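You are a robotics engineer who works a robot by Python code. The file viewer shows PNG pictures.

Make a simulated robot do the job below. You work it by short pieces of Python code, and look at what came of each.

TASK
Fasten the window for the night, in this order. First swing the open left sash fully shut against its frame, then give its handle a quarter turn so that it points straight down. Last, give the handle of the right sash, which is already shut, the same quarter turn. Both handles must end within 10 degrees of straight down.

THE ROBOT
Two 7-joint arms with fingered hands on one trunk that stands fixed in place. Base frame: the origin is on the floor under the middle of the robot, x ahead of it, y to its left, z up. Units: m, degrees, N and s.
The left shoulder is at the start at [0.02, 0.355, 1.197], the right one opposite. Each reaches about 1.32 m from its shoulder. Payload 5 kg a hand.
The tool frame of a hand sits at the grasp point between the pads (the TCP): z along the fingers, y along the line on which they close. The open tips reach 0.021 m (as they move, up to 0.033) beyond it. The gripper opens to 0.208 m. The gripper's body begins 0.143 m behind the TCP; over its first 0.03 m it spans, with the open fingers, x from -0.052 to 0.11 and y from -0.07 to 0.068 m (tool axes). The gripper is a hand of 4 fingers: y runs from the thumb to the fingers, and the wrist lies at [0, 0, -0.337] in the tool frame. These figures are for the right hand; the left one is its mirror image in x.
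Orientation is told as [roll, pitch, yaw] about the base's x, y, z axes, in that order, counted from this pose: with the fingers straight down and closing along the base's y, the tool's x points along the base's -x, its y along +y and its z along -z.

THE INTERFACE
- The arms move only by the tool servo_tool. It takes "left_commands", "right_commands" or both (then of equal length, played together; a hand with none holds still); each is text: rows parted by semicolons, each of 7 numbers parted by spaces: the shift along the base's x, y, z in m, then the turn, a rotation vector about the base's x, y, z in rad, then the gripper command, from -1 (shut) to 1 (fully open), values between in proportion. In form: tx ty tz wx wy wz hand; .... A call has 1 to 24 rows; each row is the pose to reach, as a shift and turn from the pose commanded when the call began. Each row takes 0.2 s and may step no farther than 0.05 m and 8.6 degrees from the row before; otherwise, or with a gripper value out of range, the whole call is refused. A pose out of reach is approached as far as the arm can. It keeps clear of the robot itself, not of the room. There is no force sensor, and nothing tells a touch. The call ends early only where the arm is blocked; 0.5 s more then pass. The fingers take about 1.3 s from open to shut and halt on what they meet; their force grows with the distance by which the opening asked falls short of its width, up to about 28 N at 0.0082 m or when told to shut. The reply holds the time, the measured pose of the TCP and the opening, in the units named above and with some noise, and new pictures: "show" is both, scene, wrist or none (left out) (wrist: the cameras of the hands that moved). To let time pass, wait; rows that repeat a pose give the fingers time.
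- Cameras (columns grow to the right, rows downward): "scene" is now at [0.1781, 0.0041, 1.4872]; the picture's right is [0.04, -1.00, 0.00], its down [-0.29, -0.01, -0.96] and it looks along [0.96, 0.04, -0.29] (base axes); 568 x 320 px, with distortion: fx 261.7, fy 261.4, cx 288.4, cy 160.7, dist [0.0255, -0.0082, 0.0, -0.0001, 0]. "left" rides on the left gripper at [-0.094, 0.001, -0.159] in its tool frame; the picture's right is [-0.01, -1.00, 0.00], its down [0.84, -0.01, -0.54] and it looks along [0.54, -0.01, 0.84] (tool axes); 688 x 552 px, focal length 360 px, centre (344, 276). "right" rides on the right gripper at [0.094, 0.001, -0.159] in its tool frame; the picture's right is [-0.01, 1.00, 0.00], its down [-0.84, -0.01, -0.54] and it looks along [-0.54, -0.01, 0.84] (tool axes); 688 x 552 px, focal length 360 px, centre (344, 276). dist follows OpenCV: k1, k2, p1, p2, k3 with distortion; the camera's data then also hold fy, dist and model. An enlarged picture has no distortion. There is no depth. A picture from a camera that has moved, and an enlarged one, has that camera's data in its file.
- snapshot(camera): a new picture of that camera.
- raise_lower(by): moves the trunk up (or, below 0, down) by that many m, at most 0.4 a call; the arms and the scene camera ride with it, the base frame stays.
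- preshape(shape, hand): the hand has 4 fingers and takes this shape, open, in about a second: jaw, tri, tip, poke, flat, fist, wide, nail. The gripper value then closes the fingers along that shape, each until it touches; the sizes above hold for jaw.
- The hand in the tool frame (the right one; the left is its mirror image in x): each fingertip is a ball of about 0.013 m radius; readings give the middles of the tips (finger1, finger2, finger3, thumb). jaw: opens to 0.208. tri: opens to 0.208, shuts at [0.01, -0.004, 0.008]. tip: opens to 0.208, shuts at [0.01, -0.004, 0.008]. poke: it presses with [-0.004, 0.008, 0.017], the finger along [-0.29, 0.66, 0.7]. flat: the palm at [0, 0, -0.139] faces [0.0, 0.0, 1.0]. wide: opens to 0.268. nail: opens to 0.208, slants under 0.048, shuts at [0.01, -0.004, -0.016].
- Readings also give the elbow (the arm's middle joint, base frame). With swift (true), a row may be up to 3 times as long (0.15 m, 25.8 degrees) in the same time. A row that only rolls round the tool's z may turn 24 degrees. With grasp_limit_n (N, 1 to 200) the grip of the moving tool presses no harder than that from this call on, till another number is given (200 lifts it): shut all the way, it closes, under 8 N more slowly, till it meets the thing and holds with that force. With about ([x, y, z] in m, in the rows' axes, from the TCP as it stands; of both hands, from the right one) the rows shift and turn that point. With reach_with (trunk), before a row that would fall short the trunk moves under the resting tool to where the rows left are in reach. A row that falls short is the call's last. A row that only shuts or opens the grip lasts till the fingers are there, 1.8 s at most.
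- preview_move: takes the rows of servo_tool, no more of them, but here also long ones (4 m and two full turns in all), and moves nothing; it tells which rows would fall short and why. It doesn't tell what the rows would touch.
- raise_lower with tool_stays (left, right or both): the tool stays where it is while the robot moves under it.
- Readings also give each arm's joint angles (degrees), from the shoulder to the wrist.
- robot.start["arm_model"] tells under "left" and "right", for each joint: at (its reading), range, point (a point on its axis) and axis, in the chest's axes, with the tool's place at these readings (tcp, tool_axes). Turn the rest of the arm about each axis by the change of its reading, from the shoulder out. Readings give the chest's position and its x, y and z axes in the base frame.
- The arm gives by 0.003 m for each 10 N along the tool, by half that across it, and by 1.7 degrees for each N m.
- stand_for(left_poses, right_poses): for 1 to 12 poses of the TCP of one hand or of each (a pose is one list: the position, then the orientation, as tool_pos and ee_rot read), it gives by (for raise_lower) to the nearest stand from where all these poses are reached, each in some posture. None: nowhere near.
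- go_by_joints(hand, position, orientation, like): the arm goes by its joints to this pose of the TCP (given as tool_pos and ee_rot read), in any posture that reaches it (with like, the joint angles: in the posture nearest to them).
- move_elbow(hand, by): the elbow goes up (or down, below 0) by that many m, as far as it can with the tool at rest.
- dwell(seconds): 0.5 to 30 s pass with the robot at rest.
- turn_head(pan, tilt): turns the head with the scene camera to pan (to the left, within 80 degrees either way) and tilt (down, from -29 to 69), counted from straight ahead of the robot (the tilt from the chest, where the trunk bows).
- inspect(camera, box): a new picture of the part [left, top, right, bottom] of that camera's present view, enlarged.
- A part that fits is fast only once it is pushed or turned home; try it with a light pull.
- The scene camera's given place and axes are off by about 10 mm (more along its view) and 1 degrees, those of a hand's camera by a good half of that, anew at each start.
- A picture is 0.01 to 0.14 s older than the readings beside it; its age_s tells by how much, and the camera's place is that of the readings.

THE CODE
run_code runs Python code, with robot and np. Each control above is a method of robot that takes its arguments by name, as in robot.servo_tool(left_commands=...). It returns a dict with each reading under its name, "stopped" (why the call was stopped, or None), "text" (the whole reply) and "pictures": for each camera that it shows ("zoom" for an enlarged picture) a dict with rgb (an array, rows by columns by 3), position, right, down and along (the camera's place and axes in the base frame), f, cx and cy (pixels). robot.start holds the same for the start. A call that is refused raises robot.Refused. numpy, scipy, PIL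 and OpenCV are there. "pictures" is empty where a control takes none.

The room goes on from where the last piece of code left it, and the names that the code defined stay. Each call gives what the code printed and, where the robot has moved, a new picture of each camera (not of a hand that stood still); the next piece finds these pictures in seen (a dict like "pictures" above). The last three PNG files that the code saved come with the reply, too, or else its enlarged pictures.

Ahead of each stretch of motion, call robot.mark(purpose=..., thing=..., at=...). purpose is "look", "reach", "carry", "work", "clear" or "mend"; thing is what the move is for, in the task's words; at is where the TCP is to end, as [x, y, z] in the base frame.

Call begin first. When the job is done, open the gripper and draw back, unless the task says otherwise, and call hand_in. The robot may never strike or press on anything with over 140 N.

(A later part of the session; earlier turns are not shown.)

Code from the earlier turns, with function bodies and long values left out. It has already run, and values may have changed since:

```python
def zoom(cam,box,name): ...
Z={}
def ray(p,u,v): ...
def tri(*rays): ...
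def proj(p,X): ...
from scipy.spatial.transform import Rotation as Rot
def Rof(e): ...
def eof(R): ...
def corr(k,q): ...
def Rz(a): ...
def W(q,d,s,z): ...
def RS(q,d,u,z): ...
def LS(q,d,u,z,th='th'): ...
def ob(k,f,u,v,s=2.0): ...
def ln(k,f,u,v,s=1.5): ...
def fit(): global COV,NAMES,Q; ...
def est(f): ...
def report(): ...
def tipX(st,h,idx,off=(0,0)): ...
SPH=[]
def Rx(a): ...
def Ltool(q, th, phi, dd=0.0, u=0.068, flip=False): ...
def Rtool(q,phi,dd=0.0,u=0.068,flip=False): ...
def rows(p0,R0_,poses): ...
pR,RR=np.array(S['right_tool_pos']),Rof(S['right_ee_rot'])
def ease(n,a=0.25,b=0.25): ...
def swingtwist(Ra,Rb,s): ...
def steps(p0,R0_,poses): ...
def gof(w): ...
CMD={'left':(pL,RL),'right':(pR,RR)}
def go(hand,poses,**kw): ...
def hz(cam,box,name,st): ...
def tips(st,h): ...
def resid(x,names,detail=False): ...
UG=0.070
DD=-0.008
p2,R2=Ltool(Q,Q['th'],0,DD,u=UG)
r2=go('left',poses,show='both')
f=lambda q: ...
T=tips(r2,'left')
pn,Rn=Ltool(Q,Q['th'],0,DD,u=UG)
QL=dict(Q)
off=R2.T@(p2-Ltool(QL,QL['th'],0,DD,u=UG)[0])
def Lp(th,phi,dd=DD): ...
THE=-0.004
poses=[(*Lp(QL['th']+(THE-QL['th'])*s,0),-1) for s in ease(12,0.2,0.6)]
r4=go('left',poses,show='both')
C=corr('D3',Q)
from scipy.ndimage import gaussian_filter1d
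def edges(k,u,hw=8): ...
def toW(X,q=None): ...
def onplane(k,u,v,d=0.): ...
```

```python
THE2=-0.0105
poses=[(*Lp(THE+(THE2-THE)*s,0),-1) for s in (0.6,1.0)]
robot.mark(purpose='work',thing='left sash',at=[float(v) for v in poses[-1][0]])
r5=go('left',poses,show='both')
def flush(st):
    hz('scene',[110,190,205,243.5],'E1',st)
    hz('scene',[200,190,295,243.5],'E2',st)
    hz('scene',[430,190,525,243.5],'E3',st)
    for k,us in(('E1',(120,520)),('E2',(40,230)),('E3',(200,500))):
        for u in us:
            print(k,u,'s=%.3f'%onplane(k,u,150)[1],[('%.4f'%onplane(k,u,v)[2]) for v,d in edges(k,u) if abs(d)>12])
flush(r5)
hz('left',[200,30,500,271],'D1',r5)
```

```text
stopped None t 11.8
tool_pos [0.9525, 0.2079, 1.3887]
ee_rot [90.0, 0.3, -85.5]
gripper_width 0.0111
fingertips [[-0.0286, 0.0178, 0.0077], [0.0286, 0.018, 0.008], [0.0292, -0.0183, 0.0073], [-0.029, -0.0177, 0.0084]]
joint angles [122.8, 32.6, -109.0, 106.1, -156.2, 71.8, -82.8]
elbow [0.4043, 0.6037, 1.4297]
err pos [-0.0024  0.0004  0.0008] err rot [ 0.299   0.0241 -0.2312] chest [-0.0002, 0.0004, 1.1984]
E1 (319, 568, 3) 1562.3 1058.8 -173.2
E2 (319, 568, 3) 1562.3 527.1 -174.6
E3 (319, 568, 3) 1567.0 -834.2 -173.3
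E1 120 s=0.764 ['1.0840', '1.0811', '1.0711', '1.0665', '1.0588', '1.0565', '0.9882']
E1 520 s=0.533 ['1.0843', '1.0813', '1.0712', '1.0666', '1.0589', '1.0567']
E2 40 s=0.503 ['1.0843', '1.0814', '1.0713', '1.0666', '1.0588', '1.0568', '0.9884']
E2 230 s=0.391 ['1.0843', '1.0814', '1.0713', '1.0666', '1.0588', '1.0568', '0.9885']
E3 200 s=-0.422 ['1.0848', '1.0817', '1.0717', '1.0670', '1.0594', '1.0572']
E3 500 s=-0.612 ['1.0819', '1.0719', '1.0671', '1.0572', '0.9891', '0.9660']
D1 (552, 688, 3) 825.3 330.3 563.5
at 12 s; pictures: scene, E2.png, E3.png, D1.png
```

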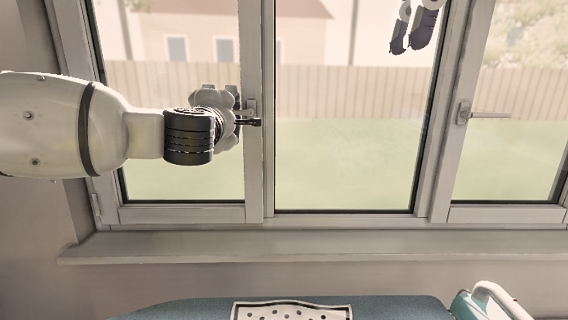

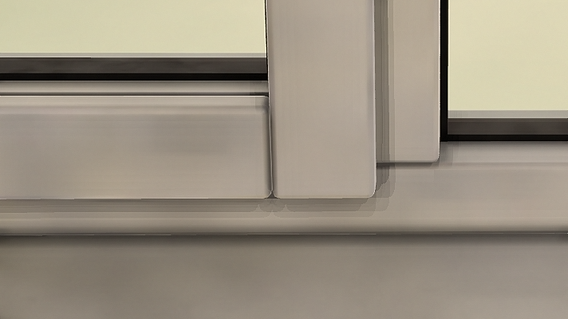

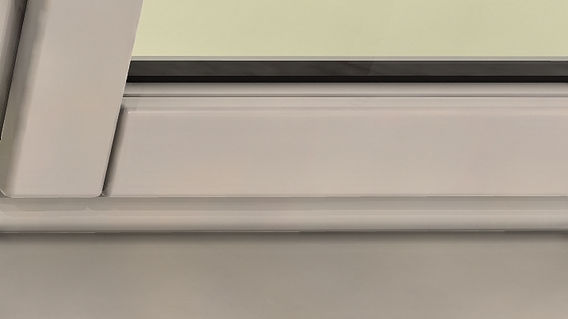

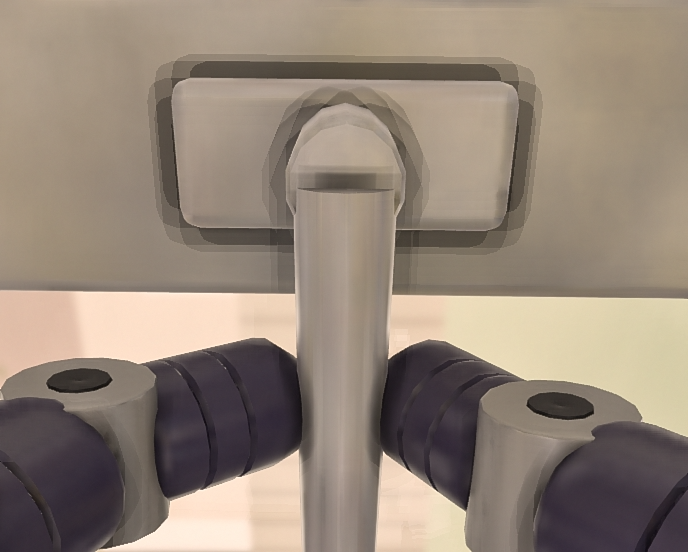

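```python
PHE=np.radians(90.5)
poses=[(*Lp(THE2+0.002*s,PHE*s),-1) for s in ease(14,0.2,0.25)]
print(poses[-1][0],steps(*CMD['left'],poses))
pv=robot.preview_move(left_commands=rows(*CMD['left'],poses))['text'];print(pv)
if pv.startswith('every row'):
    robot.mark(purpose='work',thing='handle of the left sash',at=[float(v) for v in poses[-1][0]])
    r6=go('left',poses,show='both')
    flush(r6)
    hz('left',[150,30,550,351],'F1',r6)
    hz('scene',[200,85,310,147],'F2',r6)
```

```text
[0.9597 0.1374 1.3177] [np.float64(0.010141776199542535), np.float64(8.319601551219629)]
every row is in reach
left fingertips at the last pose, as now bent (base frame): [[0.966, 0.156, 1.347], [0.966, 0.155, 1.289], [0.968, 0.119, 1.29], [0.969, 0.12, 1.348]]
stopped None t 15.0
tool_pos [0.956, 0.1489, 1.3217]
ee_rot [68.8, -88.0, -62.9]
gripper_width 0.0118
fingertips [[-0.0291, 0.0172, 0.008], [0.0284, 0.0289, 0.0104], [0.029, -0.006, 0.0036], [-0.0269, -0.0178, 0.0092]]
joint angles [110.9, 27.0, -100.8, 104.1, -162.5, 80.4, 3.5]
elbow [0.4635, 0.5555, 1.3539]
err pos [-0.0037  0.0115  0.004 ] err rot [2.2885 0.9369 1.28  ] chest [-0.0008, 0.0011, 1.196]
E1 (319, 568, 3) 1562.3 1058.8 -173.2
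E2 (319, 568, 3) 1562.3 527.1 -174.6
E3 (319, 568, 3) 1567.0 -834.2 -173.3
E1 120 s=0.766 ['0.9881', '0.9633']
E1 520 s=0.534 ['1.1025', '1.0841', '1.0811', '1.0712', '1.0665', '1.0642', '1.0588', '1.0567', '1.0502']
E2 40 s=0.504 ['1.0841', '1.0811', '1.0712', '1.0665', '1.0641', '1.0588', '1.0568', '0.9883']
E2 230 s=0.392 ['1.0832', '1.0812', '1.0712', '1.0667', '1.0588', '1.0567', '0.9884']
E3 200 s=-0.420 ['1.0815', '1.0715', '1.0670', '1.0595', '1.0571', '0.9889']
E3 500 s=-0.611 ['1.0846', '1.0817', '1.0719', '1.0670', '1.0572']
F1 (552, 688, 3) 619.6 333.7 423.0
F2 (319, 568, 3) 1348.6 455.4 389.4
at 15 s; pictures: scene, left, E3.png, F1.png, F2.png
```

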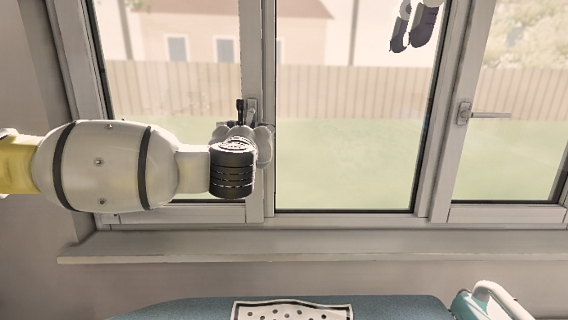

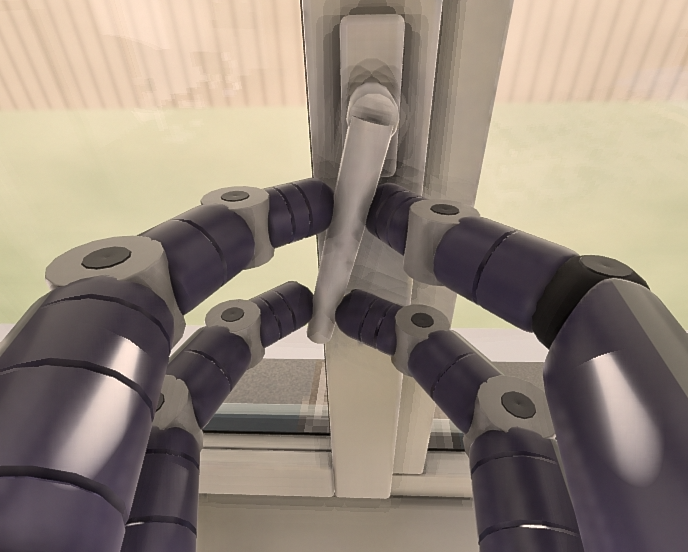

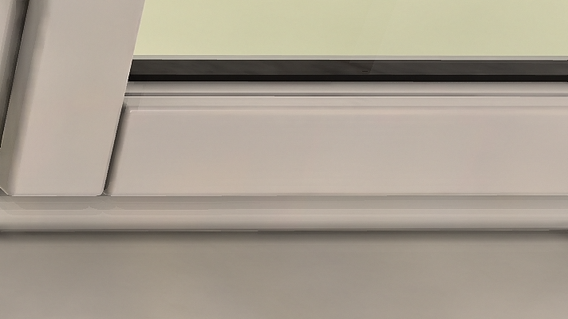

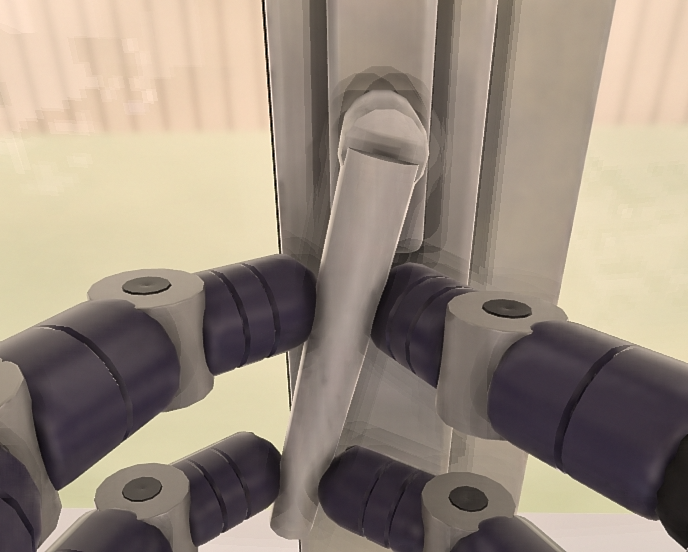

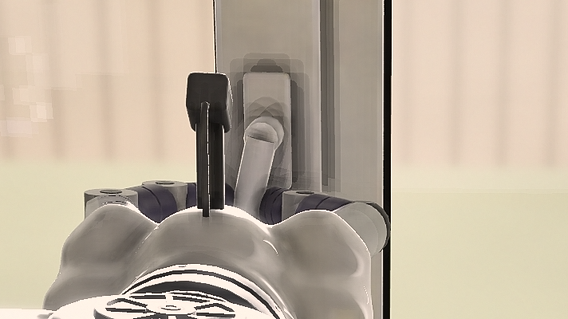

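```python
print(r6['text'])
hub=toW(LS(Q,-Q['ld'],Q['hs'],Q['zh'],0.));print('hub model',hub)
def lever(k,uv0,uv1,d=None):
    d=-Q['ld'] if d is None else d
    a=onplane(k,*uv0,d);b=onplane(k,*uv1,d);v=b-a
    print(k,a,b,'angle from down (toward +y): %.1f'%np.degrees(np.arctan2(v[1],-v[2])),'len',np.linalg.norm(v))
lever('F1',(383,157),(292,528))
lever('F2',(262,141),(250,200))
print([toW(X)-hub for X in tips(r6,'left')])
```

```text
time_s: 15.0
left_tool_pos: [0.956, 0.1489, 1.3217]
left_ee_rot: [68.8, -88.0, -62.9]
left_gripper_width: 0.0118
left_shape: jaw
left_fingertips: [[-0.0291, 0.0172, 0.008], [0.0284, 0.0289, 0.0104], [0.029, -0.006, 0.0036], [-0.0269, -0.0178, 0.0092]]
left_joint angles: [110.9, 27.0, -100.8, 104.1, -162.5, 80.4, 3.5]
left_elbow: [0.4635, 0.5555, 1.3539]
right_tool_pos: [0.5157, -0.2425, 1.5363]
right_ee_rot: [-0.1, -0.1, 0.0]
right_gripper_width: 0.2078
right_shape: jaw
right_fingertips: [[0.0287, 0.1167, 0.0086], [-0.0293, 0.1163, 0.0095], [-0.0291, -0.1162, 0.0092], [0.0288, -0.1174, 0.0077]]
right_joint angles: [159.5, 22.1, -119.2, 69.7, -31.9, 115.3, 134.1]
right_elbow: [0.2059, -0.5178, 1.6418]
left joints allow a turn about the tool's z of: [220.0, -160.0]
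trunk travel left (down, up): [-0.575, 0.046]
chest position: [-0.0008, 0.0011, 1.196]
chest axes: [[1.0, 0.0004, -0.0001], [-0.0004, 1.0, -0.0015], [0.0001, 0.0015, 1.0]]
head pan, tilt: [2.2, 16.7]
hub model [-0.046   0.3363  1.3876]
F1 [-0.046   0.3368  1.3867] [-0.046   0.3635  1.2727] angle from down (toward +y): 13.2 len 0.11701999304835253
F2 [-0.046   0.3358  1.3865] [-0.046   0.3436  1.3521] angle from down (toward +y): 12.8 len 0.03526584088755239
[array([ 0.0013,  0.0274, -0.0364]), array([ 0.0026,  0.041 , -0.0935]), array([-0.0031,  0.006 , -0.0951]), array([ 0.0036, -0.0075, -0.0397])]
at 15 s; pictures: none, as the robot has not moved
```

```python
TH3=THE2+0.002
poses=[(*Lp(TH3,np.radians(90.5+6*s)),-1) for s in (0.35,0.7,1.0)]
robot.mark(purpose='work',thing='handle of the left sash',at=[float(v) for v in poses[-1][0]])
r7=go('left',poses,show='both')
print([toW(X)-hub for X in tips(r7,'left')])
hz('left',[150,50,550,371],'F1',r7)
hz('scene',[200,85,310,147],'F2',r7)
```

```text
stopped None t 15.8
tool_pos [0.9566, 0.1413, 1.3195]
ee_rot [-79.0, -85.7, 85.2]
gripper_width 0.0117
fingertips [[-0.0294, 0.0178, 0.0078], [0.0284, 0.0289, 0.0104], [0.029, -0.006, 0.0036], [-0.0269, -0.0178, 0.0092]]
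joint angles [110.7, 26.2, -100.7, 103.6, -162.3, 80.8, 9.4]
elbow [0.467, 0.5461, 1.3551]
err pos [-0.0037  0.0111  0.0014] err rot [2.1916 1.0302 1.5366] chest [0.0001, 0.0019, 1.1964]
[array([ 0.001 ,  0.0235, -0.0402]), array([ 0.0025,  0.0303, -0.0987]), array([-0.003 , -0.0047, -0.0966]), array([ 0.0037, -0.0121, -0.0401])]
F1 (552, 688, 3) 619.6 333.7 388.6
F2 (319, 568, 3) 1348.6 455.4 389.4
at 16 s; pictures: scene, left, F1.png, F2.png
```

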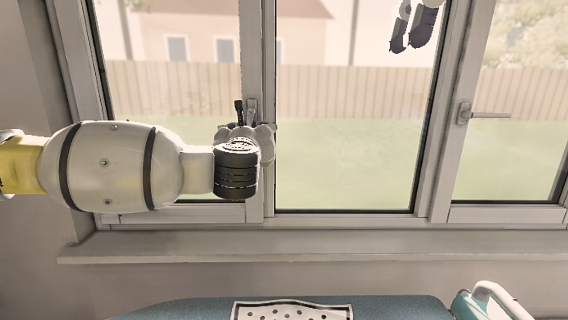

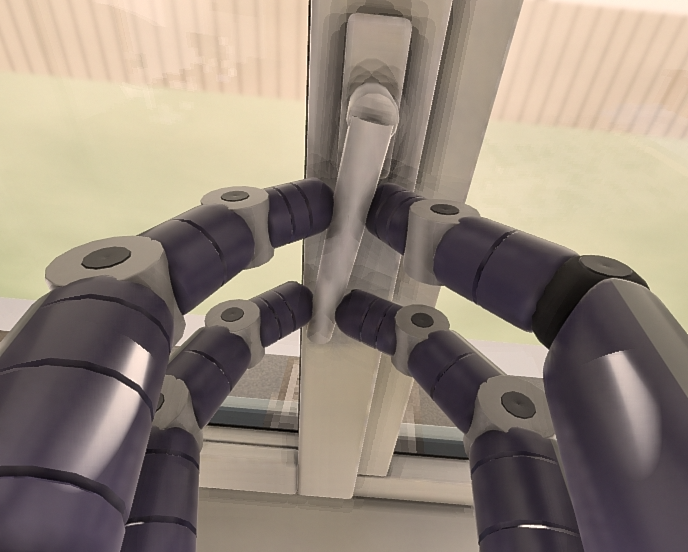

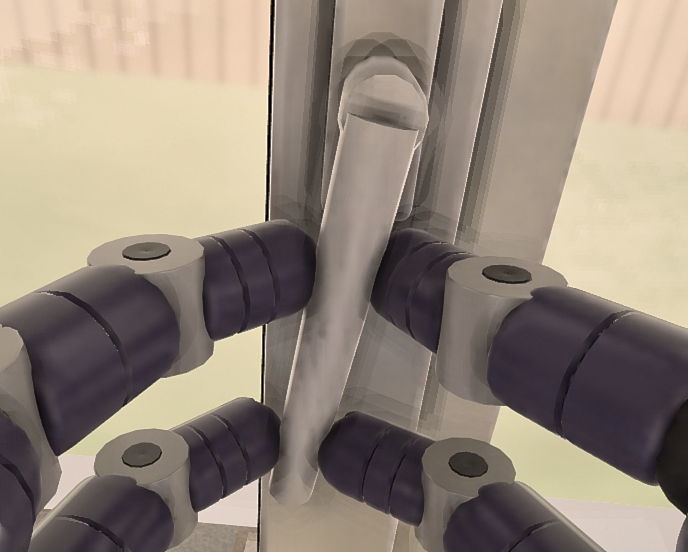

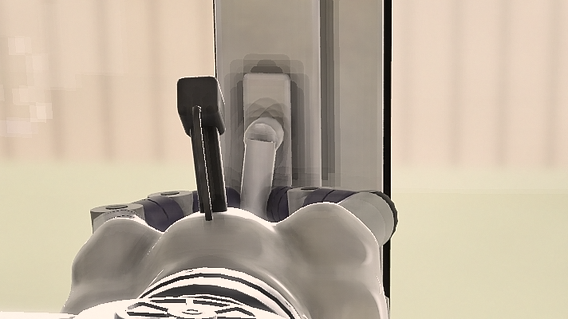

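```python
lever('F1',(383,122),(291,494))
poses=[(*Lp(TH3,np.radians(96.5+6.8*s)),-1) for s in (0.35,0.7,1.0)]
robot.mark(purpose='work',thing='handle of the left sash',at=[float(v) for v in poses[-1][0]])
r8=go('left',poses,show='both')
print([toW(X)-hub for X in tips(r8,'left')])
flush(r8)
hz('left',[150,50,550,371],'F1',r8)
hz('scene',[200,85,310,147],'F2',r8)
lever('F1',(383,122),(291,494))
```

```text
F1 [-0.046   0.3363  1.3863] [-0.046   0.3512  1.2702] angle from down (toward +y): 7.3 len 0.11706081378322096
stopped None t 16.8
tool_pos [0.9576, 0.133, 1.32]
ee_rot [-84.8, -79.0, 90.5]
gripper_width 0.0117
fingertips [[-0.029, 0.0169, 0.0083], [0.0284, 0.0289, 0.0104], [0.029, -0.006, 0.0036], [-0.0269, -0.0178, 0.0092]]
joint angles [110.1, 25.7, -99.9, 103.3, -162.4, 80.8, 15.7]
elbow [0.4686, 0.5447, 1.3536]
err pos [-0.0033  0.011   0.0005] err rot [2.2466 1.1957 0.9679] chest [-0.0002, 0.0032, 1.1985]
[array([ 0.0021,  0.0173, -0.0425]), array([ 0.0031,  0.0182, -0.1012]), array([-0.0027, -0.0164, -0.095 ]), array([ 0.0039, -0.0172, -0.038 ])]
E1 (319, 568, 3) 1562.3 1058.8 -173.2
E2 (319, 568, 3) 1562.3 527.1 -174.6
E3 (319, 568, 3) 1567.0 -834.2 -173.3
E1 120 s=0.765 ['0.9881', '0.9632']
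E1 520 s=0.534 ['1.1000', '1.0839', '1.0810', '1.0710', '1.0663', '1.0643', '1.0586', '1.0565', '0.9882']
E2 40 s=0.504 ['1.1011', '1.0841', '1.0810', '1.0710', '1.0665', '1.0586', '1.0565']
E2 230 s=0.392 ['1.0804', '1.0789', '1.0711', '1.0665', '1.0587', '1.0566', '0.9881']
E3 200 s=-0.421 ['1.0844', '1.0814', '1.0714', '1.0668', '1.0591', '1.0569', '0.9886', '0.9656']
E3 500 s=-0.611 ['1.0815', '1.0716', '1.0668', '1.0591', '1.0570', '0.9888', '0.9655']
F1 (552, 688, 3) 619.6 333.7 388.6
F2 (319, 568, 3) 1348.6 455.4 389.4
F1 [-0.046   0.3369  1.3877] [-0.046   0.3383  1.2698] angle from down (toward +y): 0.7 len 0.1179532550891268
at 17 s; pictures: scene, left, E3.png, F1.png, F2.png
```

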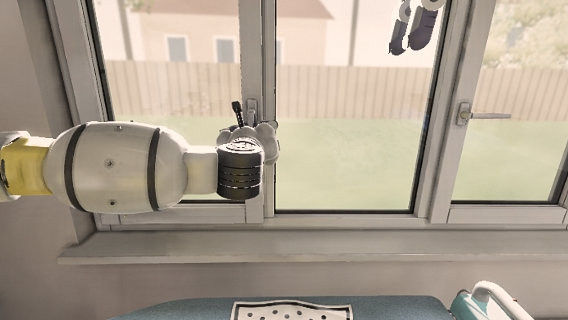

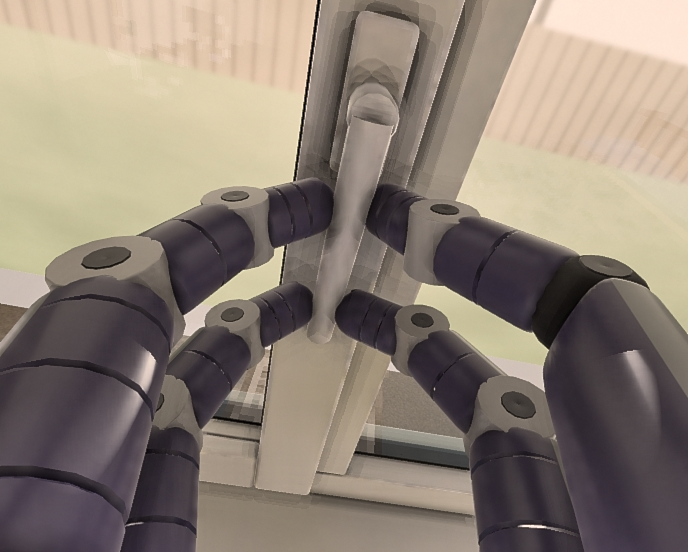

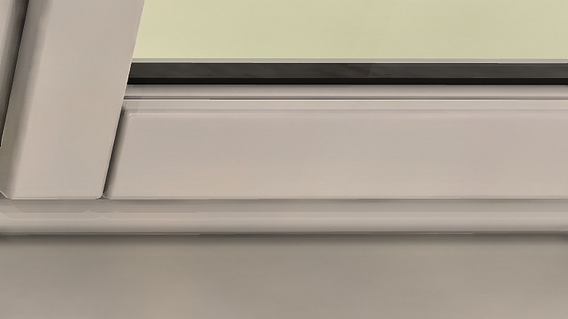

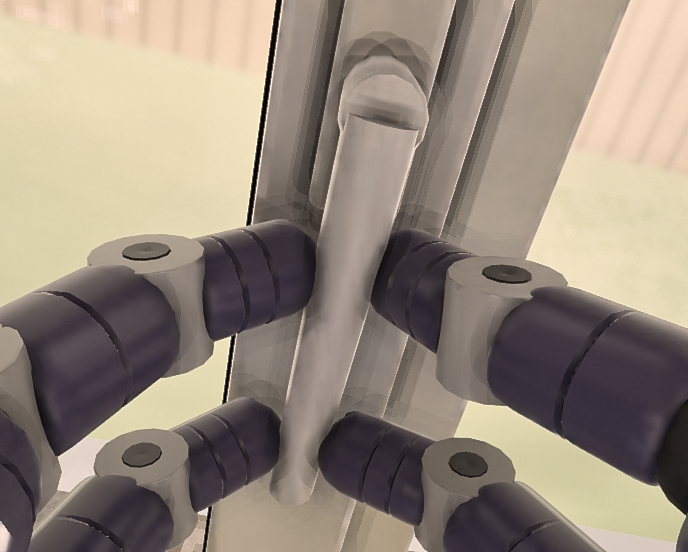

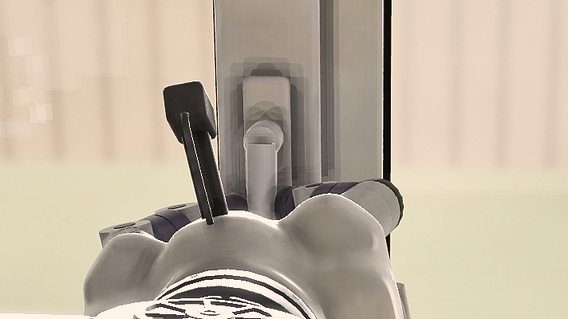

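```python
def go2(pl,pr,**kw):
    r=robot.servo_tool(left_commands=rows(*CMD['left'],pl),right_commands=rows(*CMD['right'],pr),**kw)
    print('stopped',r['stopped'],'t',r['time_s'],'chest',r['chest position'])
    for hand,poses in(('left',pl),('right',pr)):
        CMD[hand]=poses[-1][:2]
        for k in('tool_pos','ee_rot','gripper_width','joint angles','elbow'):print(hand,k,r[hand+'_'+k])
        print('err pos',np.array(r[hand+'_tool_pos'])-poses[-1][0],'err rot',np.degrees(Rot.from_matrix(Rof(r[hand+'_ee_rot'])@poses[-1][1].T).as_rotvec()))
    return r
pl=[(*Lp(TH3*k,np.radians(ph)),gof(w)) for ph,w,k in((97,0.025,0.7),(92,0.05,0.3),(90,0.07,0.0))]
pa,Ra=pl[-1][:2];pb=pa-0.17*Ra[:,2]+np.array([0,0.03,0])
for s in ease(9,0.4,0.4):
    pl.append((pa-0.17*s*Ra[:,2]+np.array([0,0.03,0])*s**3,Ra,gof(0.07)))
UR=0.073
p9,R9=Rtool(Q,0,-0.10,u=UR,flip=True)
pr=[]
for s in ease(20,0.2,0.2):
    pr.append((pR+(p9-pR)*s+np.array([0,0,-0.02])*np.sin(np.pi*s),swingtwist(RR,R9,s),1+(gof(0.06)-1)*min(1,s*1.2)))
pl+= [pl[-1]]*(len(pr)-len(pl))
print(p9,pb,steps(*CMD['left'],pl),steps(*CMD['right'],pr))
pv=robot.preview_move(left_commands=rows(*CMD['left'],pl),right_commands=rows(*CMD['right'],pr))['text'];print(pv)
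full=pr[::2]+[pr[-1]]+[(*Rtool(Q,np.radians(a),DD,u=UR,flip=True),-1) for a in(0,30,60,90,106)]
print(robot.preview_move(right_commands=rows(*CMD['right'],full))['text'])
```

```text
[ 0.9173 -0.6123  1.3876] [0.7855 0.1559 1.3177] [np.float64(0.031356083262852934), np.float64(6.301692228039615)] [np.float64(0.036217602782636894), np.float64(8.112942783610132)]
every row is in reach
left fingertips at the last pose, as now bent (base frame): [[0.792, 0.173, 1.347], [0.793, 0.185, 1.289], [0.789, 0.15, 1.289], [0.796, 0.138, 1.345]]
right fingertips at the last pose, as now bent (base frame): [[0.928, -0.641, 1.273], [0.924, -0.583, 1.273], [0.924, -0.583, 1.505], [0.927, -0.641, 1.506]]
every row is in reach
right fingertips at the last pose, as now bent (base frame): [[1.003, -0.393, 1.322], [1.004, -0.409, 1.378], [1.02, -0.631, 1.314], [1.018, -0.617, 1.258]]
at 17 s; pictures: scene
```

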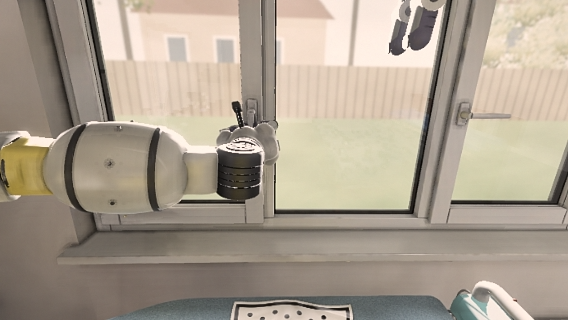

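```python
robot.mark(purpose='clear',thing='handle of the left sash',at=[float(v) for v in pb])
r9a=go('left',pl[:12],show='both') if False else None
robot.mark(purpose='reach',thing='handle of the right sash (left hand lets go of the left handle and draws back)',at=[float(v) for v in p9])
r9=go2(pl,pr,show='both')
hz('left',[220,30,470,231],'G0',r9)
hz('scene',[200,85,310,160],'G1',r9)
```

```text
stopped None t 21.9 chest [0.0012, -0.0008, 1.1984]
left tool_pos [0.785, 0.1531, 1.3186]
left ee_rot [-100.3, -89.7, 104.5]
left gripper_width 0.0701
left joint angles [116.6, 32.1, -101.3, 127.8, -159.1, 95.7, 11.1]
left elbow [0.4284, 0.5949, 1.395]
err pos [-0.0005 -0.0028  0.0009] err rot [-0.2905 -0.0749  0.0704]
right tool_pos [0.917, -0.6138, 1.386]
right ee_rot [-89.9, -0.1, 93.9]
right gripper_width 0.0602
right joint angles [127.4, 74.3, -112.2, 105.3, -146.1, 28.5, 66.6]
right elbow [0.1636, -0.8394, 1.2928]
err pos [-0.0003 -0.0015 -0.0016] err rot [ 0.0928  0.1068 -0.2295]
G0 (552, 688, 3) 989.5 341.3 675.6
G1 (319, 568, 3) 1115.5 425.7 322.0
at 22 s; pictures: scene, right, left, G0.png, G1.png
```

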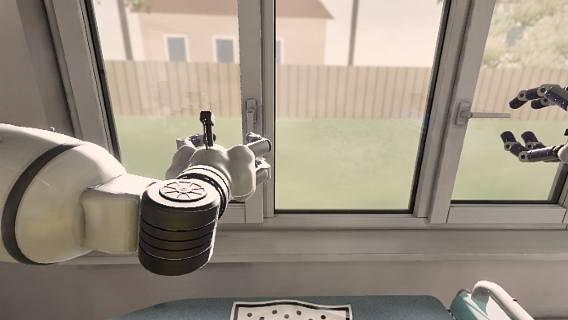

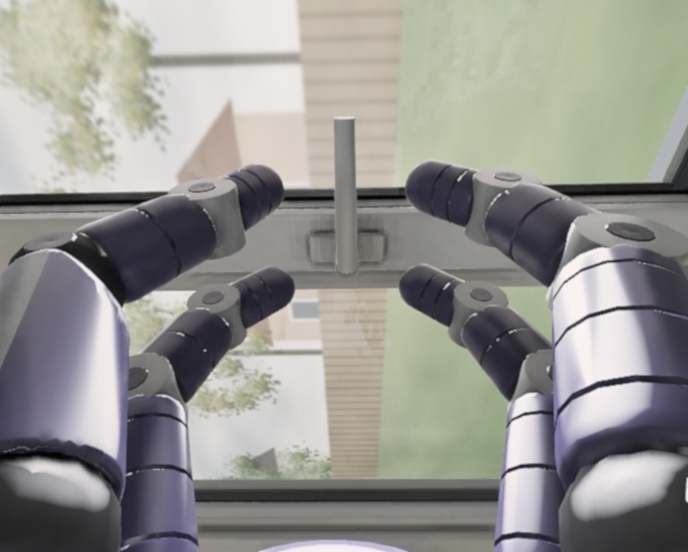

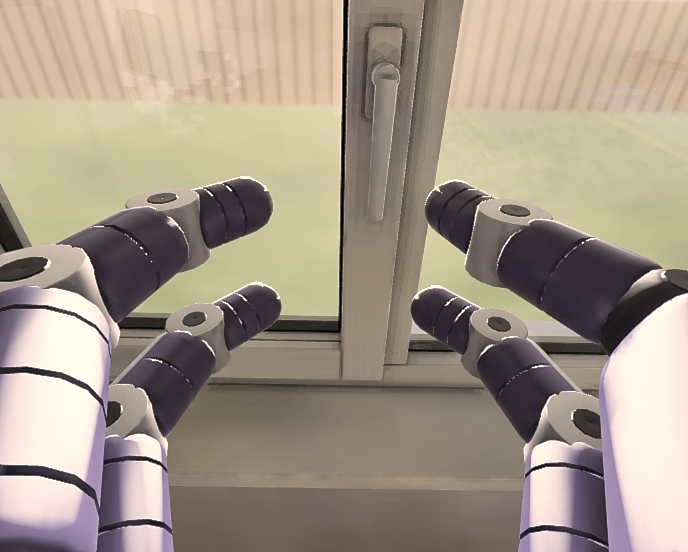

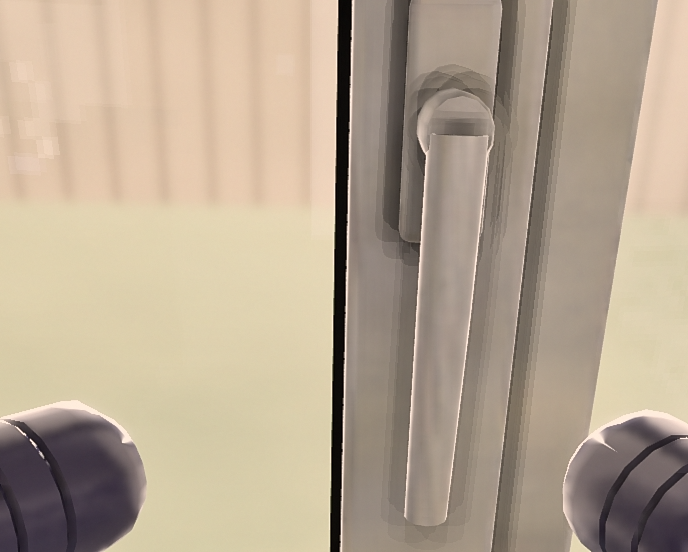

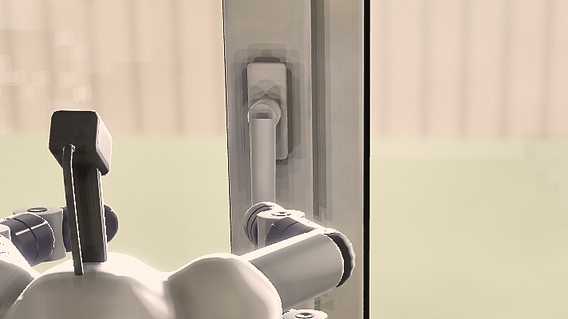

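```python
lever('G0',(459,136),(426,518))
hz('right',[270,100,420,220],'H1',r9)
hz('right',[270,195,420,315],'H2',r9)
hz('scene',[450,80,568,150],'H3',r9)
for k in('H1','H2','H3'):
    C=corr(k,Q)
    print(k,[proj(C,RS(Q,-Q['hd'],Q['hs'],Q['zh'])),proj(C,RS(Q,-Q['ld'],Q['hs']+Q['L'],Q['zh']))],[proj(C,RS(Q,-Q['pd'],Q['hs']+a*Q['pw'],Q['zh']+b*Q['ph'])) for a in(-1,1) for b in(-1,1)],[proj(C,X) for X in tips(r9,'right')])
```

```text
G0 [-0.046   0.338   1.3893] [-0.046   0.3396  1.2713] angle from down (toward +y): 0.8 len 0.11803122065476399
H1 (552, 688, 3) 1652.6 339.4 808.1
H2 (552, 688, 3) 1652.6 339.4 372.3
H3 (319, 568, 3) 1202.8 -714.9 367.5
H1 [array([358.7663, 772.7733]), array([344.6616,  97.4423])] [array([524.1098, 740.1048]), array([195.2607, 745.719 ]), array([529.1654, 623.4033]), array([185.5729, 629.7212])] [array([765.6867, 412.824 ]), array([713.7289, 867.7259]), array([ 33.6142, 874.4584]), array([-35.6231, 434.6931])]
H2 [array([358.7663, 336.9733]), array([ 344.6616, -338.3577])] [array([524.1098, 304.3048]), array([195.2607, 309.919 ]), array([529.1654, 187.6033]), array([185.5729, 193.9212])] [array([765.6867, -22.976 ]), array([713.7289, 431.9259]), array([ 33.6142, 438.6584]), array([-35.6231,  -1.1069])]
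H3 [array([111.997 , 159.7794]), array([287.7212, 162.762 ])] [array([ 49.6073, 202.499 ]), array([ 70.0475, 102.8808]), array([ 87.0904, 202.9506]), array([108.4192, 103.4707])] [array([369.3133, 255.2935]), array([277.3433, 254.9352]), array([314.9477, 112.9557]), array([409.658 , 114.2634])]
at 22 s; pictures: H1.png, H2.png, H3.png
```

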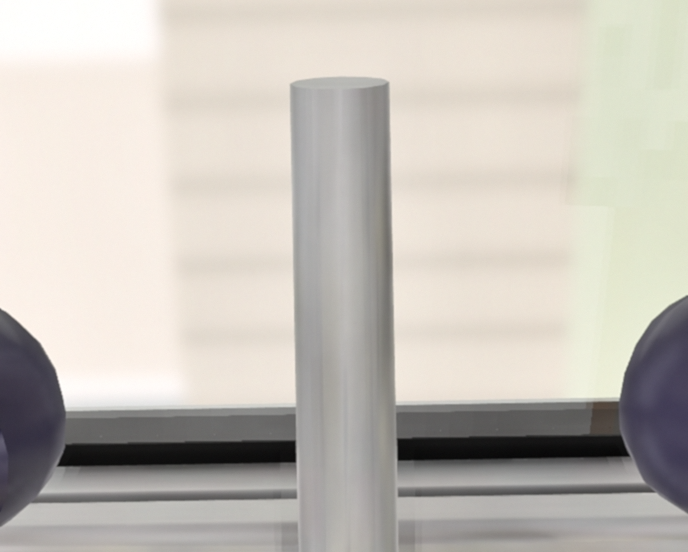

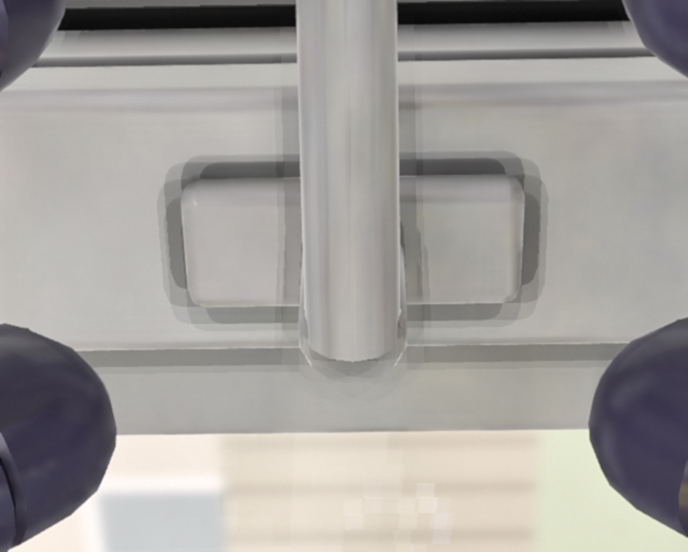

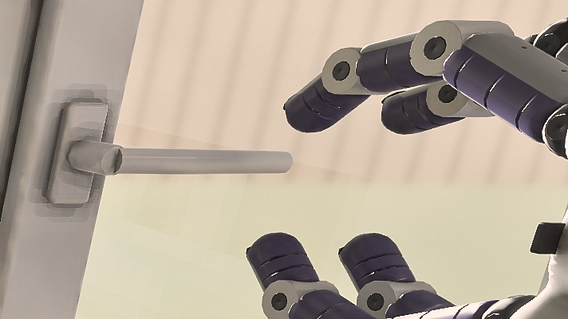

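```python
f=lambda q:RS(q,-q['ld'],q['hs']+q['L'],q['zh']);ob('H1',f,340,83,3);ob('H3',f,289,162,2)
ob('H2',lambda q:RS(q,-q['ld'],q['hs'],q['zh']),353,339,6)
for a,b,uv in((-1,-1,(520,302)),(-1,1,(191,306)),(1,-1,(523,186)),(1,1,(183,191))):
    ob('H2',lambda q,a=a,b=b:RS(q,-q['pd'],q['hs']+a*q['pw'],q['zh']+b*q['ph']),*uv,6)
f=lambda q:(RS(q,-q['ld'],0,q['zh']),RS(q,-q['ld'],0.2,q['zh']));ln('H1',f,346,400,2);ln('H2',f,350,150,2)
f=lambda q:(RS(q,0,0,1.0),RS(q,0,0,1.5));ln('H2',f,100,351,5);ln('H2',f,600,344,5)
T=tips(r9,'right')
for k,idx,pts in(('H1',3,[(0,309),(38,340),(58,380),(65,420),(50,470)]),('H1',0,[(687,296),(655,318),(630,360),(619,405),(630,450)]),('H2',2,[(10,324),(55,337),(90,365),(112,405),(116,435),(102,480)]),('H2',1,[(670,321),(630,344),(602,378),(589,425),(600,470)]),('H3',2,[(284,112),(293,128),(312,133)]),('H3',3,[(381,112),(388,129),(405,135)]),('H3',1,[(248,248),(262,235),(280,232),(298,242)]),('H3',0,[(340,250),(355,236),(375,232),(393,242)])):
    for uv in pts: SPH.append((k,T[idx],uv,0.0015))
fit();report()
QR=dict(Q)
p10,R10=Rtool(QR,0,DD,u=UR,flip=True)
pa,Ra=CMD['right']
poses=[(pa+(p10-pa)*s,swingtwist(Ra,R10,s),gof(0.06-0.018*s)) for s in ease(6,0.3,0.5)]
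print(p10,steps(pa,Ra,poses),Ra.T@(p10-pa))
if np.abs((Ra.T@(p10-pa))-[0,0,0.092]).max()<0.008:
    robot.mark(purpose='reach',thing='handle of the right sash',at=[float(v) for v in p10])
    r10=go('right',poses,show='both')
    hz('right',[230,130,470,322],'I1',r10)
    hz('right',[230,260,470,452],'I2',r10)
    hz('scene',[445,88,540,141.5],'I3',r10)
    for k in('I1','I2','I3'):
        C=corr(k,Q)
        print(k,[proj(C,RS(Q,-Q['ld'],Q['hs'],Q['zh'])),proj(C,RS(Q,-Q['ld'],Q['hs']+Q['L'],Q['zh']))],[proj(C,X) for X in tips(r10,'right')])
```

```text
cost 56.897170601244596 359
pt a [203. 279.] [-5.6461  4.8652]
pt c [396. 125.] [-3.9628  0.6123]
sph H1 (50, 470) -0.002566190562055084
Ox 1.0339(0.0009), Oy -0.1940(0.0005), psi 0.0715(0.0012), a 0.3060(0.0007), w 0.0608(0.0007), Ws 0.5559(0.0018), zb 0.9886(0.0009), zh 1.3875(0.0002), hs 0.0304(0.0006), hd 0.0428(0.0013), ld 0.0454(0.0011), L 0.1206(0.0005), th 0.3435(0.0021), hx -0.0008(0.0024), hy 0.0068(0.0034), df 0.0214(0.0024), m1 0.2679(0.0012), m2 0.3167(0.0009), zf 0.9994(0.0019), dg 0.0476(0.0028), g1 0.2661(0.0013), zg 1.0011(0.0025), pw 0.0136(0.0003), ph 0.0346(0.0003), pd 0.0090(0.0010), zk 1.0231(0.0025), zs 0.9494(0.0019), scene_t0 0.0012(0.0007), scene_w0 -0.0177(0.0004), scene_t1 -0.0075(0.0006), scene_w1 0.0067(0.0008), scene_t2 -0.0059(0.0005), scene_w2 -0.0022(0.0009), right_t0 -0.0034(0.0004), right_w0 0.0098(0.0011), right_t1 0.0024(0.0004), right_w1 -0.0128(0.0012), right_t2 -0.0016(0.0007), right_w2 0.0088(0.0010), left_t0 0.0031(0.0007), left_w0 -0.0044(0.0025), left_t1 0.0010(0.0006), left_w1 -0.0013(0.0033), left_t2 0.0114(0.0006), left_w2 -0.0014(0.0021), ny 0.0120(0.0005), nz 0.0043(0.0005), rb 0.0131(0.0002), dl 0.0026(0.0013)
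L hub open [0.7851 0.1717 1.3875] [0.001  0.0004 0.0002]
L hub shut [0.9646 0.1384 1.3875] [0.001  0.0009 0.0002]
R hub [ 1.0127 -0.5328  1.3875] [0.001  0.0005 0.0002]
hinge [0.971  0.6725 0.    ] [0.0029 0.0026 0.    ]
psi,th [ 4.099  19.6798]
[ 1.01   -0.6062  1.3875] [np.float64(0.025726495389946598), np.float64(0.00846941313310312)] [0.0006 0.0001 0.0929]
stopped None t 23.6
tool_pos [1.0108, -0.6071, 1.3895]
ee_rot [-89.9, -0.2, 93.9]
gripper_width 0.0416
fingertips [[0.0292, 0.0337, 0.0093], [-0.0292, 0.0343, 0.0081], [-0.0293, -0.0334, 0.0093], [0.0296, -0.033, 0.0075]]
joint angles [122.5, 64.5, -111.8, 92.1, -148.4, 23.1, 70.8]
elbow [0.2407, -0.801, 1.319]
err pos [ 0.0008 -0.0009  0.002 ] err rot [ 0.1925  0.1137 -0.1989] chest [0.0014, -0.0007, 1.198]
I1 (552, 688, 3) 1032.9 326.8 419.3
I2 (552, 688, 3) 1032.9 326.8 46.7
I3 (319, 568, 3) 1571.7 -925.6 432.8
I1 [array([343.5659, 621.2325]), array([332.5014,  72.6942])] [array([520.817 , 170.6413]), array([500.542, 453.858]), array([165.5704, 454.5486]), array([129.8168, 178.402 ])]
I2 [array([343.5659, 248.6325]), array([ 332.5014, -299.9058])] [array([ 520.817 , -201.9587]), array([500.542,  81.258]), array([165.5704,  81.9486]), array([ 129.8168, -194.198 ])]
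I3 [array([159.1079, 160.6554]), array([386.0144, 163.6904])] [array([334.5673, 223.8782]), array([227.5367, 223.6693]), array([256.883 ,  91.1774]), array([371.5261,  94.4234])]
at 24 s; pictures: scene, right, left, I1.png, I2.png, I3.png
```

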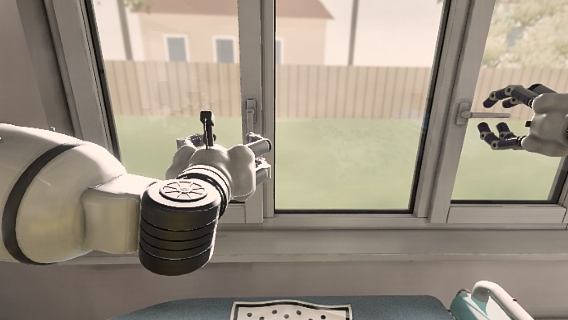

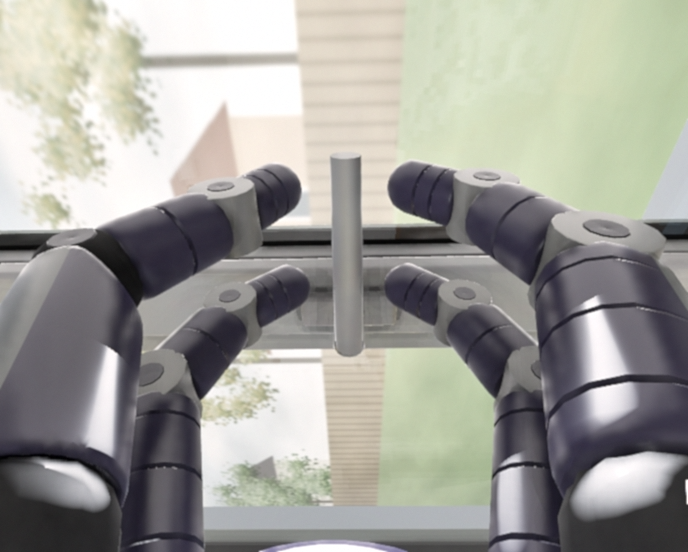

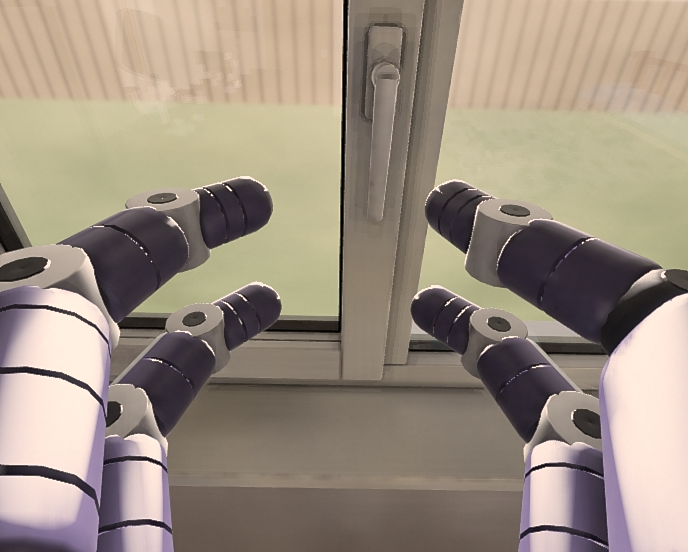

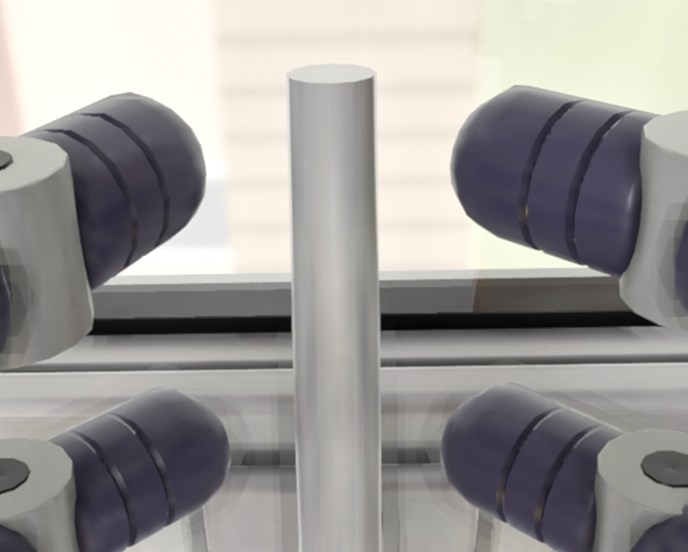

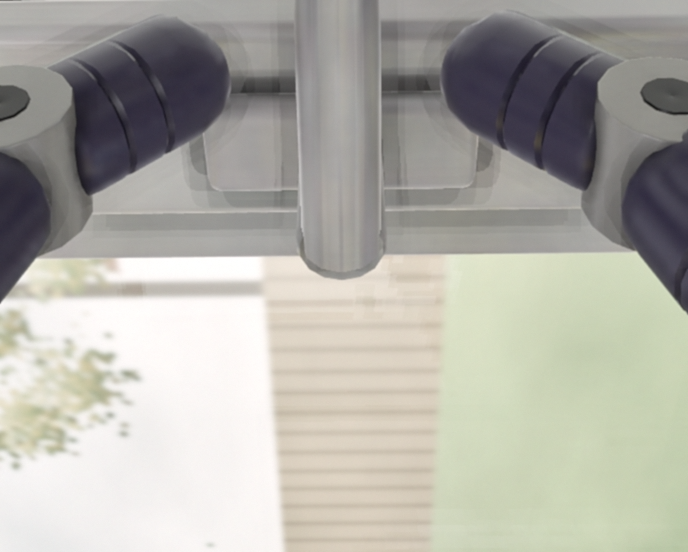

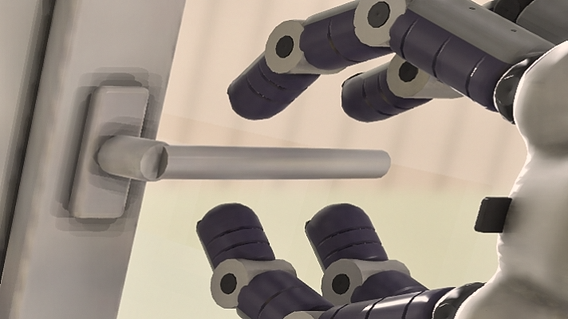

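```python
def Rp(phi,dd=DD): return Rtool(QR,np.radians(phi),dd,u=UR,flip=True)
poses=[(p10,R10,-1)]+[(*Rp(100*s,DD+0.002*min(1,s*10)),-1) for s in ease(15,0.2,0.2)]
print(steps(*CMD['right'],poses))
pv=robot.preview_move(right_commands=rows(*CMD['right'],poses))['text'];print(pv)
if pv.startswith('every row') and steps(*CMD['right'],poses)[1]<8.6:
    robot.mark(purpose='work',thing='handle of the right sash',at=[float(v) for v in poses[-1][0]])
    r11=go('right',poses,show='both')
    hubR=toW(RS(Q,-Q['ld'],Q['hs'],Q['zh']))
    print([toW(X)-hubR for X in tips(r11,'right')])
    hz('right',[170,110,530,399],'J1',r11)
    hz('scene',[415,88,545,178],'J2',r11)
```

```text
[np.float64(0.010581722032487946), np.float64(8.312603777662808)]
every row is in reach
right fingertips at the last pose, as now bent (base frame): [[1.012, -0.482, 1.294], [1.012, -0.492, 1.351], [1.018, -0.558, 1.339], [1.016, -0.548, 1.282]]
stopped None t 28.0
tool_pos [1.003, -0.5306, 1.3128]
ee_rot [81.9, -82.0, -79.0]
gripper_width 0.0131
fingertips [[0.0288, 0.0072, 0.0043], [-0.0294, 0.0206, 0.0079], [-0.0294, -0.0158, 0.0076], [0.0281, -0.0266, 0.0105]]
joint angles [76.4, 60.4, -57.2, 100.3, -153.4, 40.6, 151.7]
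elbow [0.2965, -0.7825, 1.1487]
err pos [-0.0028 -0.01   -0.0028] err rot [-2.1441  0.9931 -1.1007] chest [0.0006, -0.0018, 1.1947]
[array([-0.0056,  0.0139, -0.1023]), array([-0.0007,  0.0191, -0.0429]), array([-0.0018, -0.0169, -0.0479]), array([-0.0001, -0.0198, -0.1064])]
J1 (552, 688, 3) 688.2 332.5 317.1
J2 (319, 568, 3) 932.3 -389.6 257.5
at 28 s; pictures: scene, right, left, J1.png, J2.png
```

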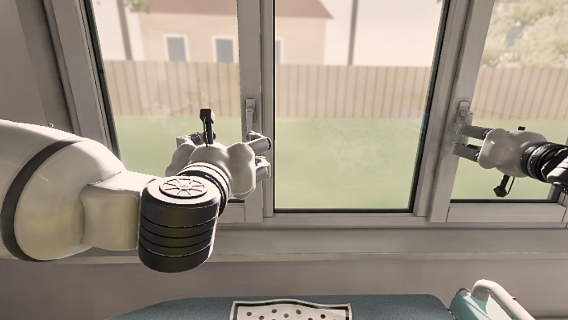

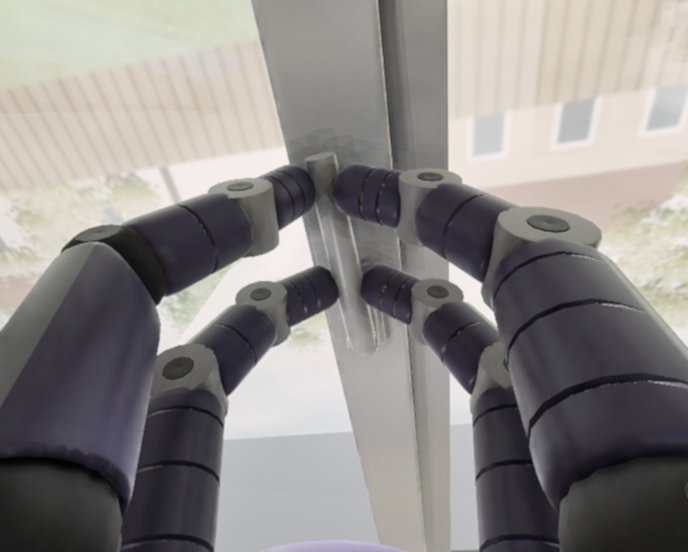

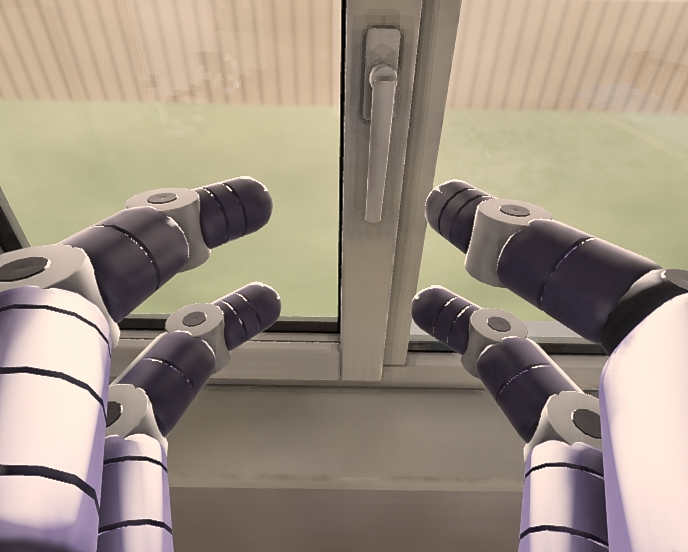

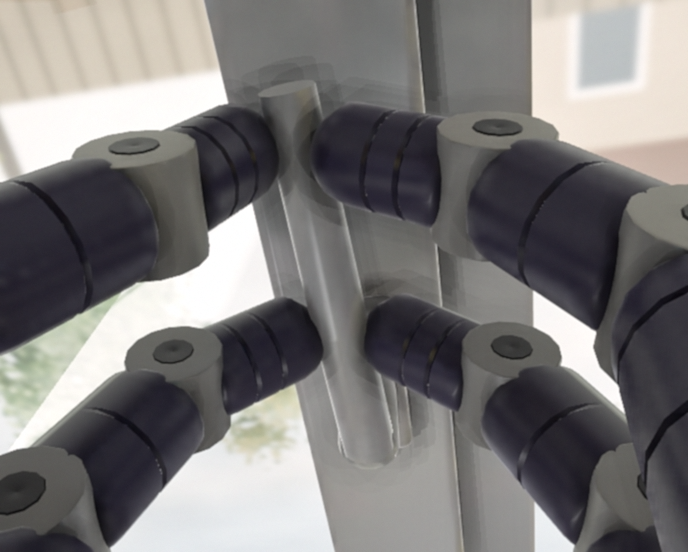

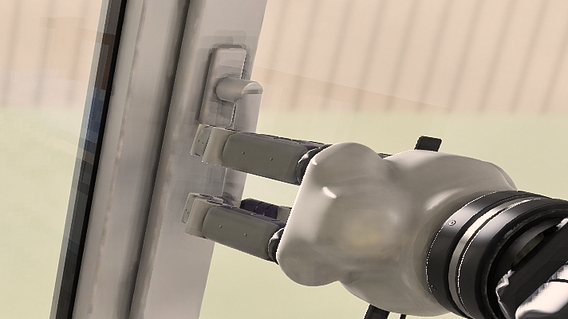

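```python
lever('J1',(367,447),(289,89))
print(hubR)
```

```text
J1 [-0.0454 -0.3353  1.3884] [-0.0454 -0.3383  1.2685] angle from down (toward +y): -1.4 len 0.11998026827579097
[-0.0454 -0.3365  1.3875]
at 28 s; pictures: none, as the robot has not moved
```

```python
pr=[(*Rp(ph,DD+dd),gof(w)) for ph,w,dd in((95,0.025,0.001),(91,0.05,0.0),(89,0.07,-0.001))]
pa,Ra=pr[-1][:2]
for s in ease(9,0.4,0.4):
    pr.append((pa-0.17*s*Ra[:,2],Ra,gof(0.07)))
pv=robot.preview_move(right_commands=rows(*CMD['right'],pr))['text'];print(pv,steps(*CMD['right'],pr))
if pv.startswith('every row'):
    robot.mark(purpose='clear',thing='handle of the right sash',at=[float(v) for v in pr[-1][0]])
    r12=go('right',pr,show='both')
    flush(r12)
    hz('left',[220,20,480,229],'K0',r12)
    hz('right',[240,60,450,228],'K1',r12)
    hz('scene',[410,88,530,165],'K2',r12)
```

```text
every row is in reach
right fingertips at the last pose, as now bent (base frame): [[0.838, -0.54, 1.286], [0.841, -0.526, 1.344], [0.843, -0.562, 1.345], [0.846, -0.573, 1.288]] [np.float64(0.0313770221452562), np.float64(4.999999999999992)]
stopped None t 30.9
tool_pos [0.8343, -0.5461, 1.3145]
ee_rot [-84.3, -89.2, 88.3]
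gripper_width 0.0695
fingertips [[0.0289, 0.0491, 0.009], [-0.0287, 0.0474, 0.0082], [-0.0286, -0.049, 0.0076], [0.0289, -0.048, 0.0094]]
joint angles [64.6, 78.5, -46.9, 122.7, -153.7, 42.6, 152.2]
elbow [0.1478, -0.8479, 1.1704]
err pos [ 0.      0.0008 -0.    ] err rot [ 0.1978  0.0937 -0.0997] chest [0.0007, 0.0003, 1.2003]
E1 (319, 568, 3) 1562.3 1058.8 -173.2
E2 (319, 568, 3) 1562.3 527.1 -174.6
E3 (319, 568, 3) 1567.0 -834.2 -173.3
E1 120 s=0.765 ['1.0997']
E1 520 s=0.533 ['1.1170', '1.1128', '1.0995', '1.0944', '1.0795', '1.0657', '1.0477', '1.0306', '1.0281']
E2 40 s=0.503 ['1.0559', '1.0345', '1.0315', '0.9731']
E2 230 s=0.391 ['1.0907', '1.0716', '1.0665', '1.0586', '1.0565', '0.9880']
E3 200 s=-0.423 ['1.0844', '1.0814', '1.0713', '1.0666', '1.0587', '1.0565', '0.9884', '0.9654']
E3 500 s=-0.614 ['1.0845', '1.0814', '1.0715', '1.0666', '1.0566', '0.9883', '0.9651']
K0 (552, 688, 3) 951.6 328.2 676.1
K1 (552, 688, 3) 1180.5 340.7 708.5
K2 (319, 568, 3) 1089.9 -463.1 301.1
at 31 s; pictures: scene, right, K0.png, K1.png, K2.png
```

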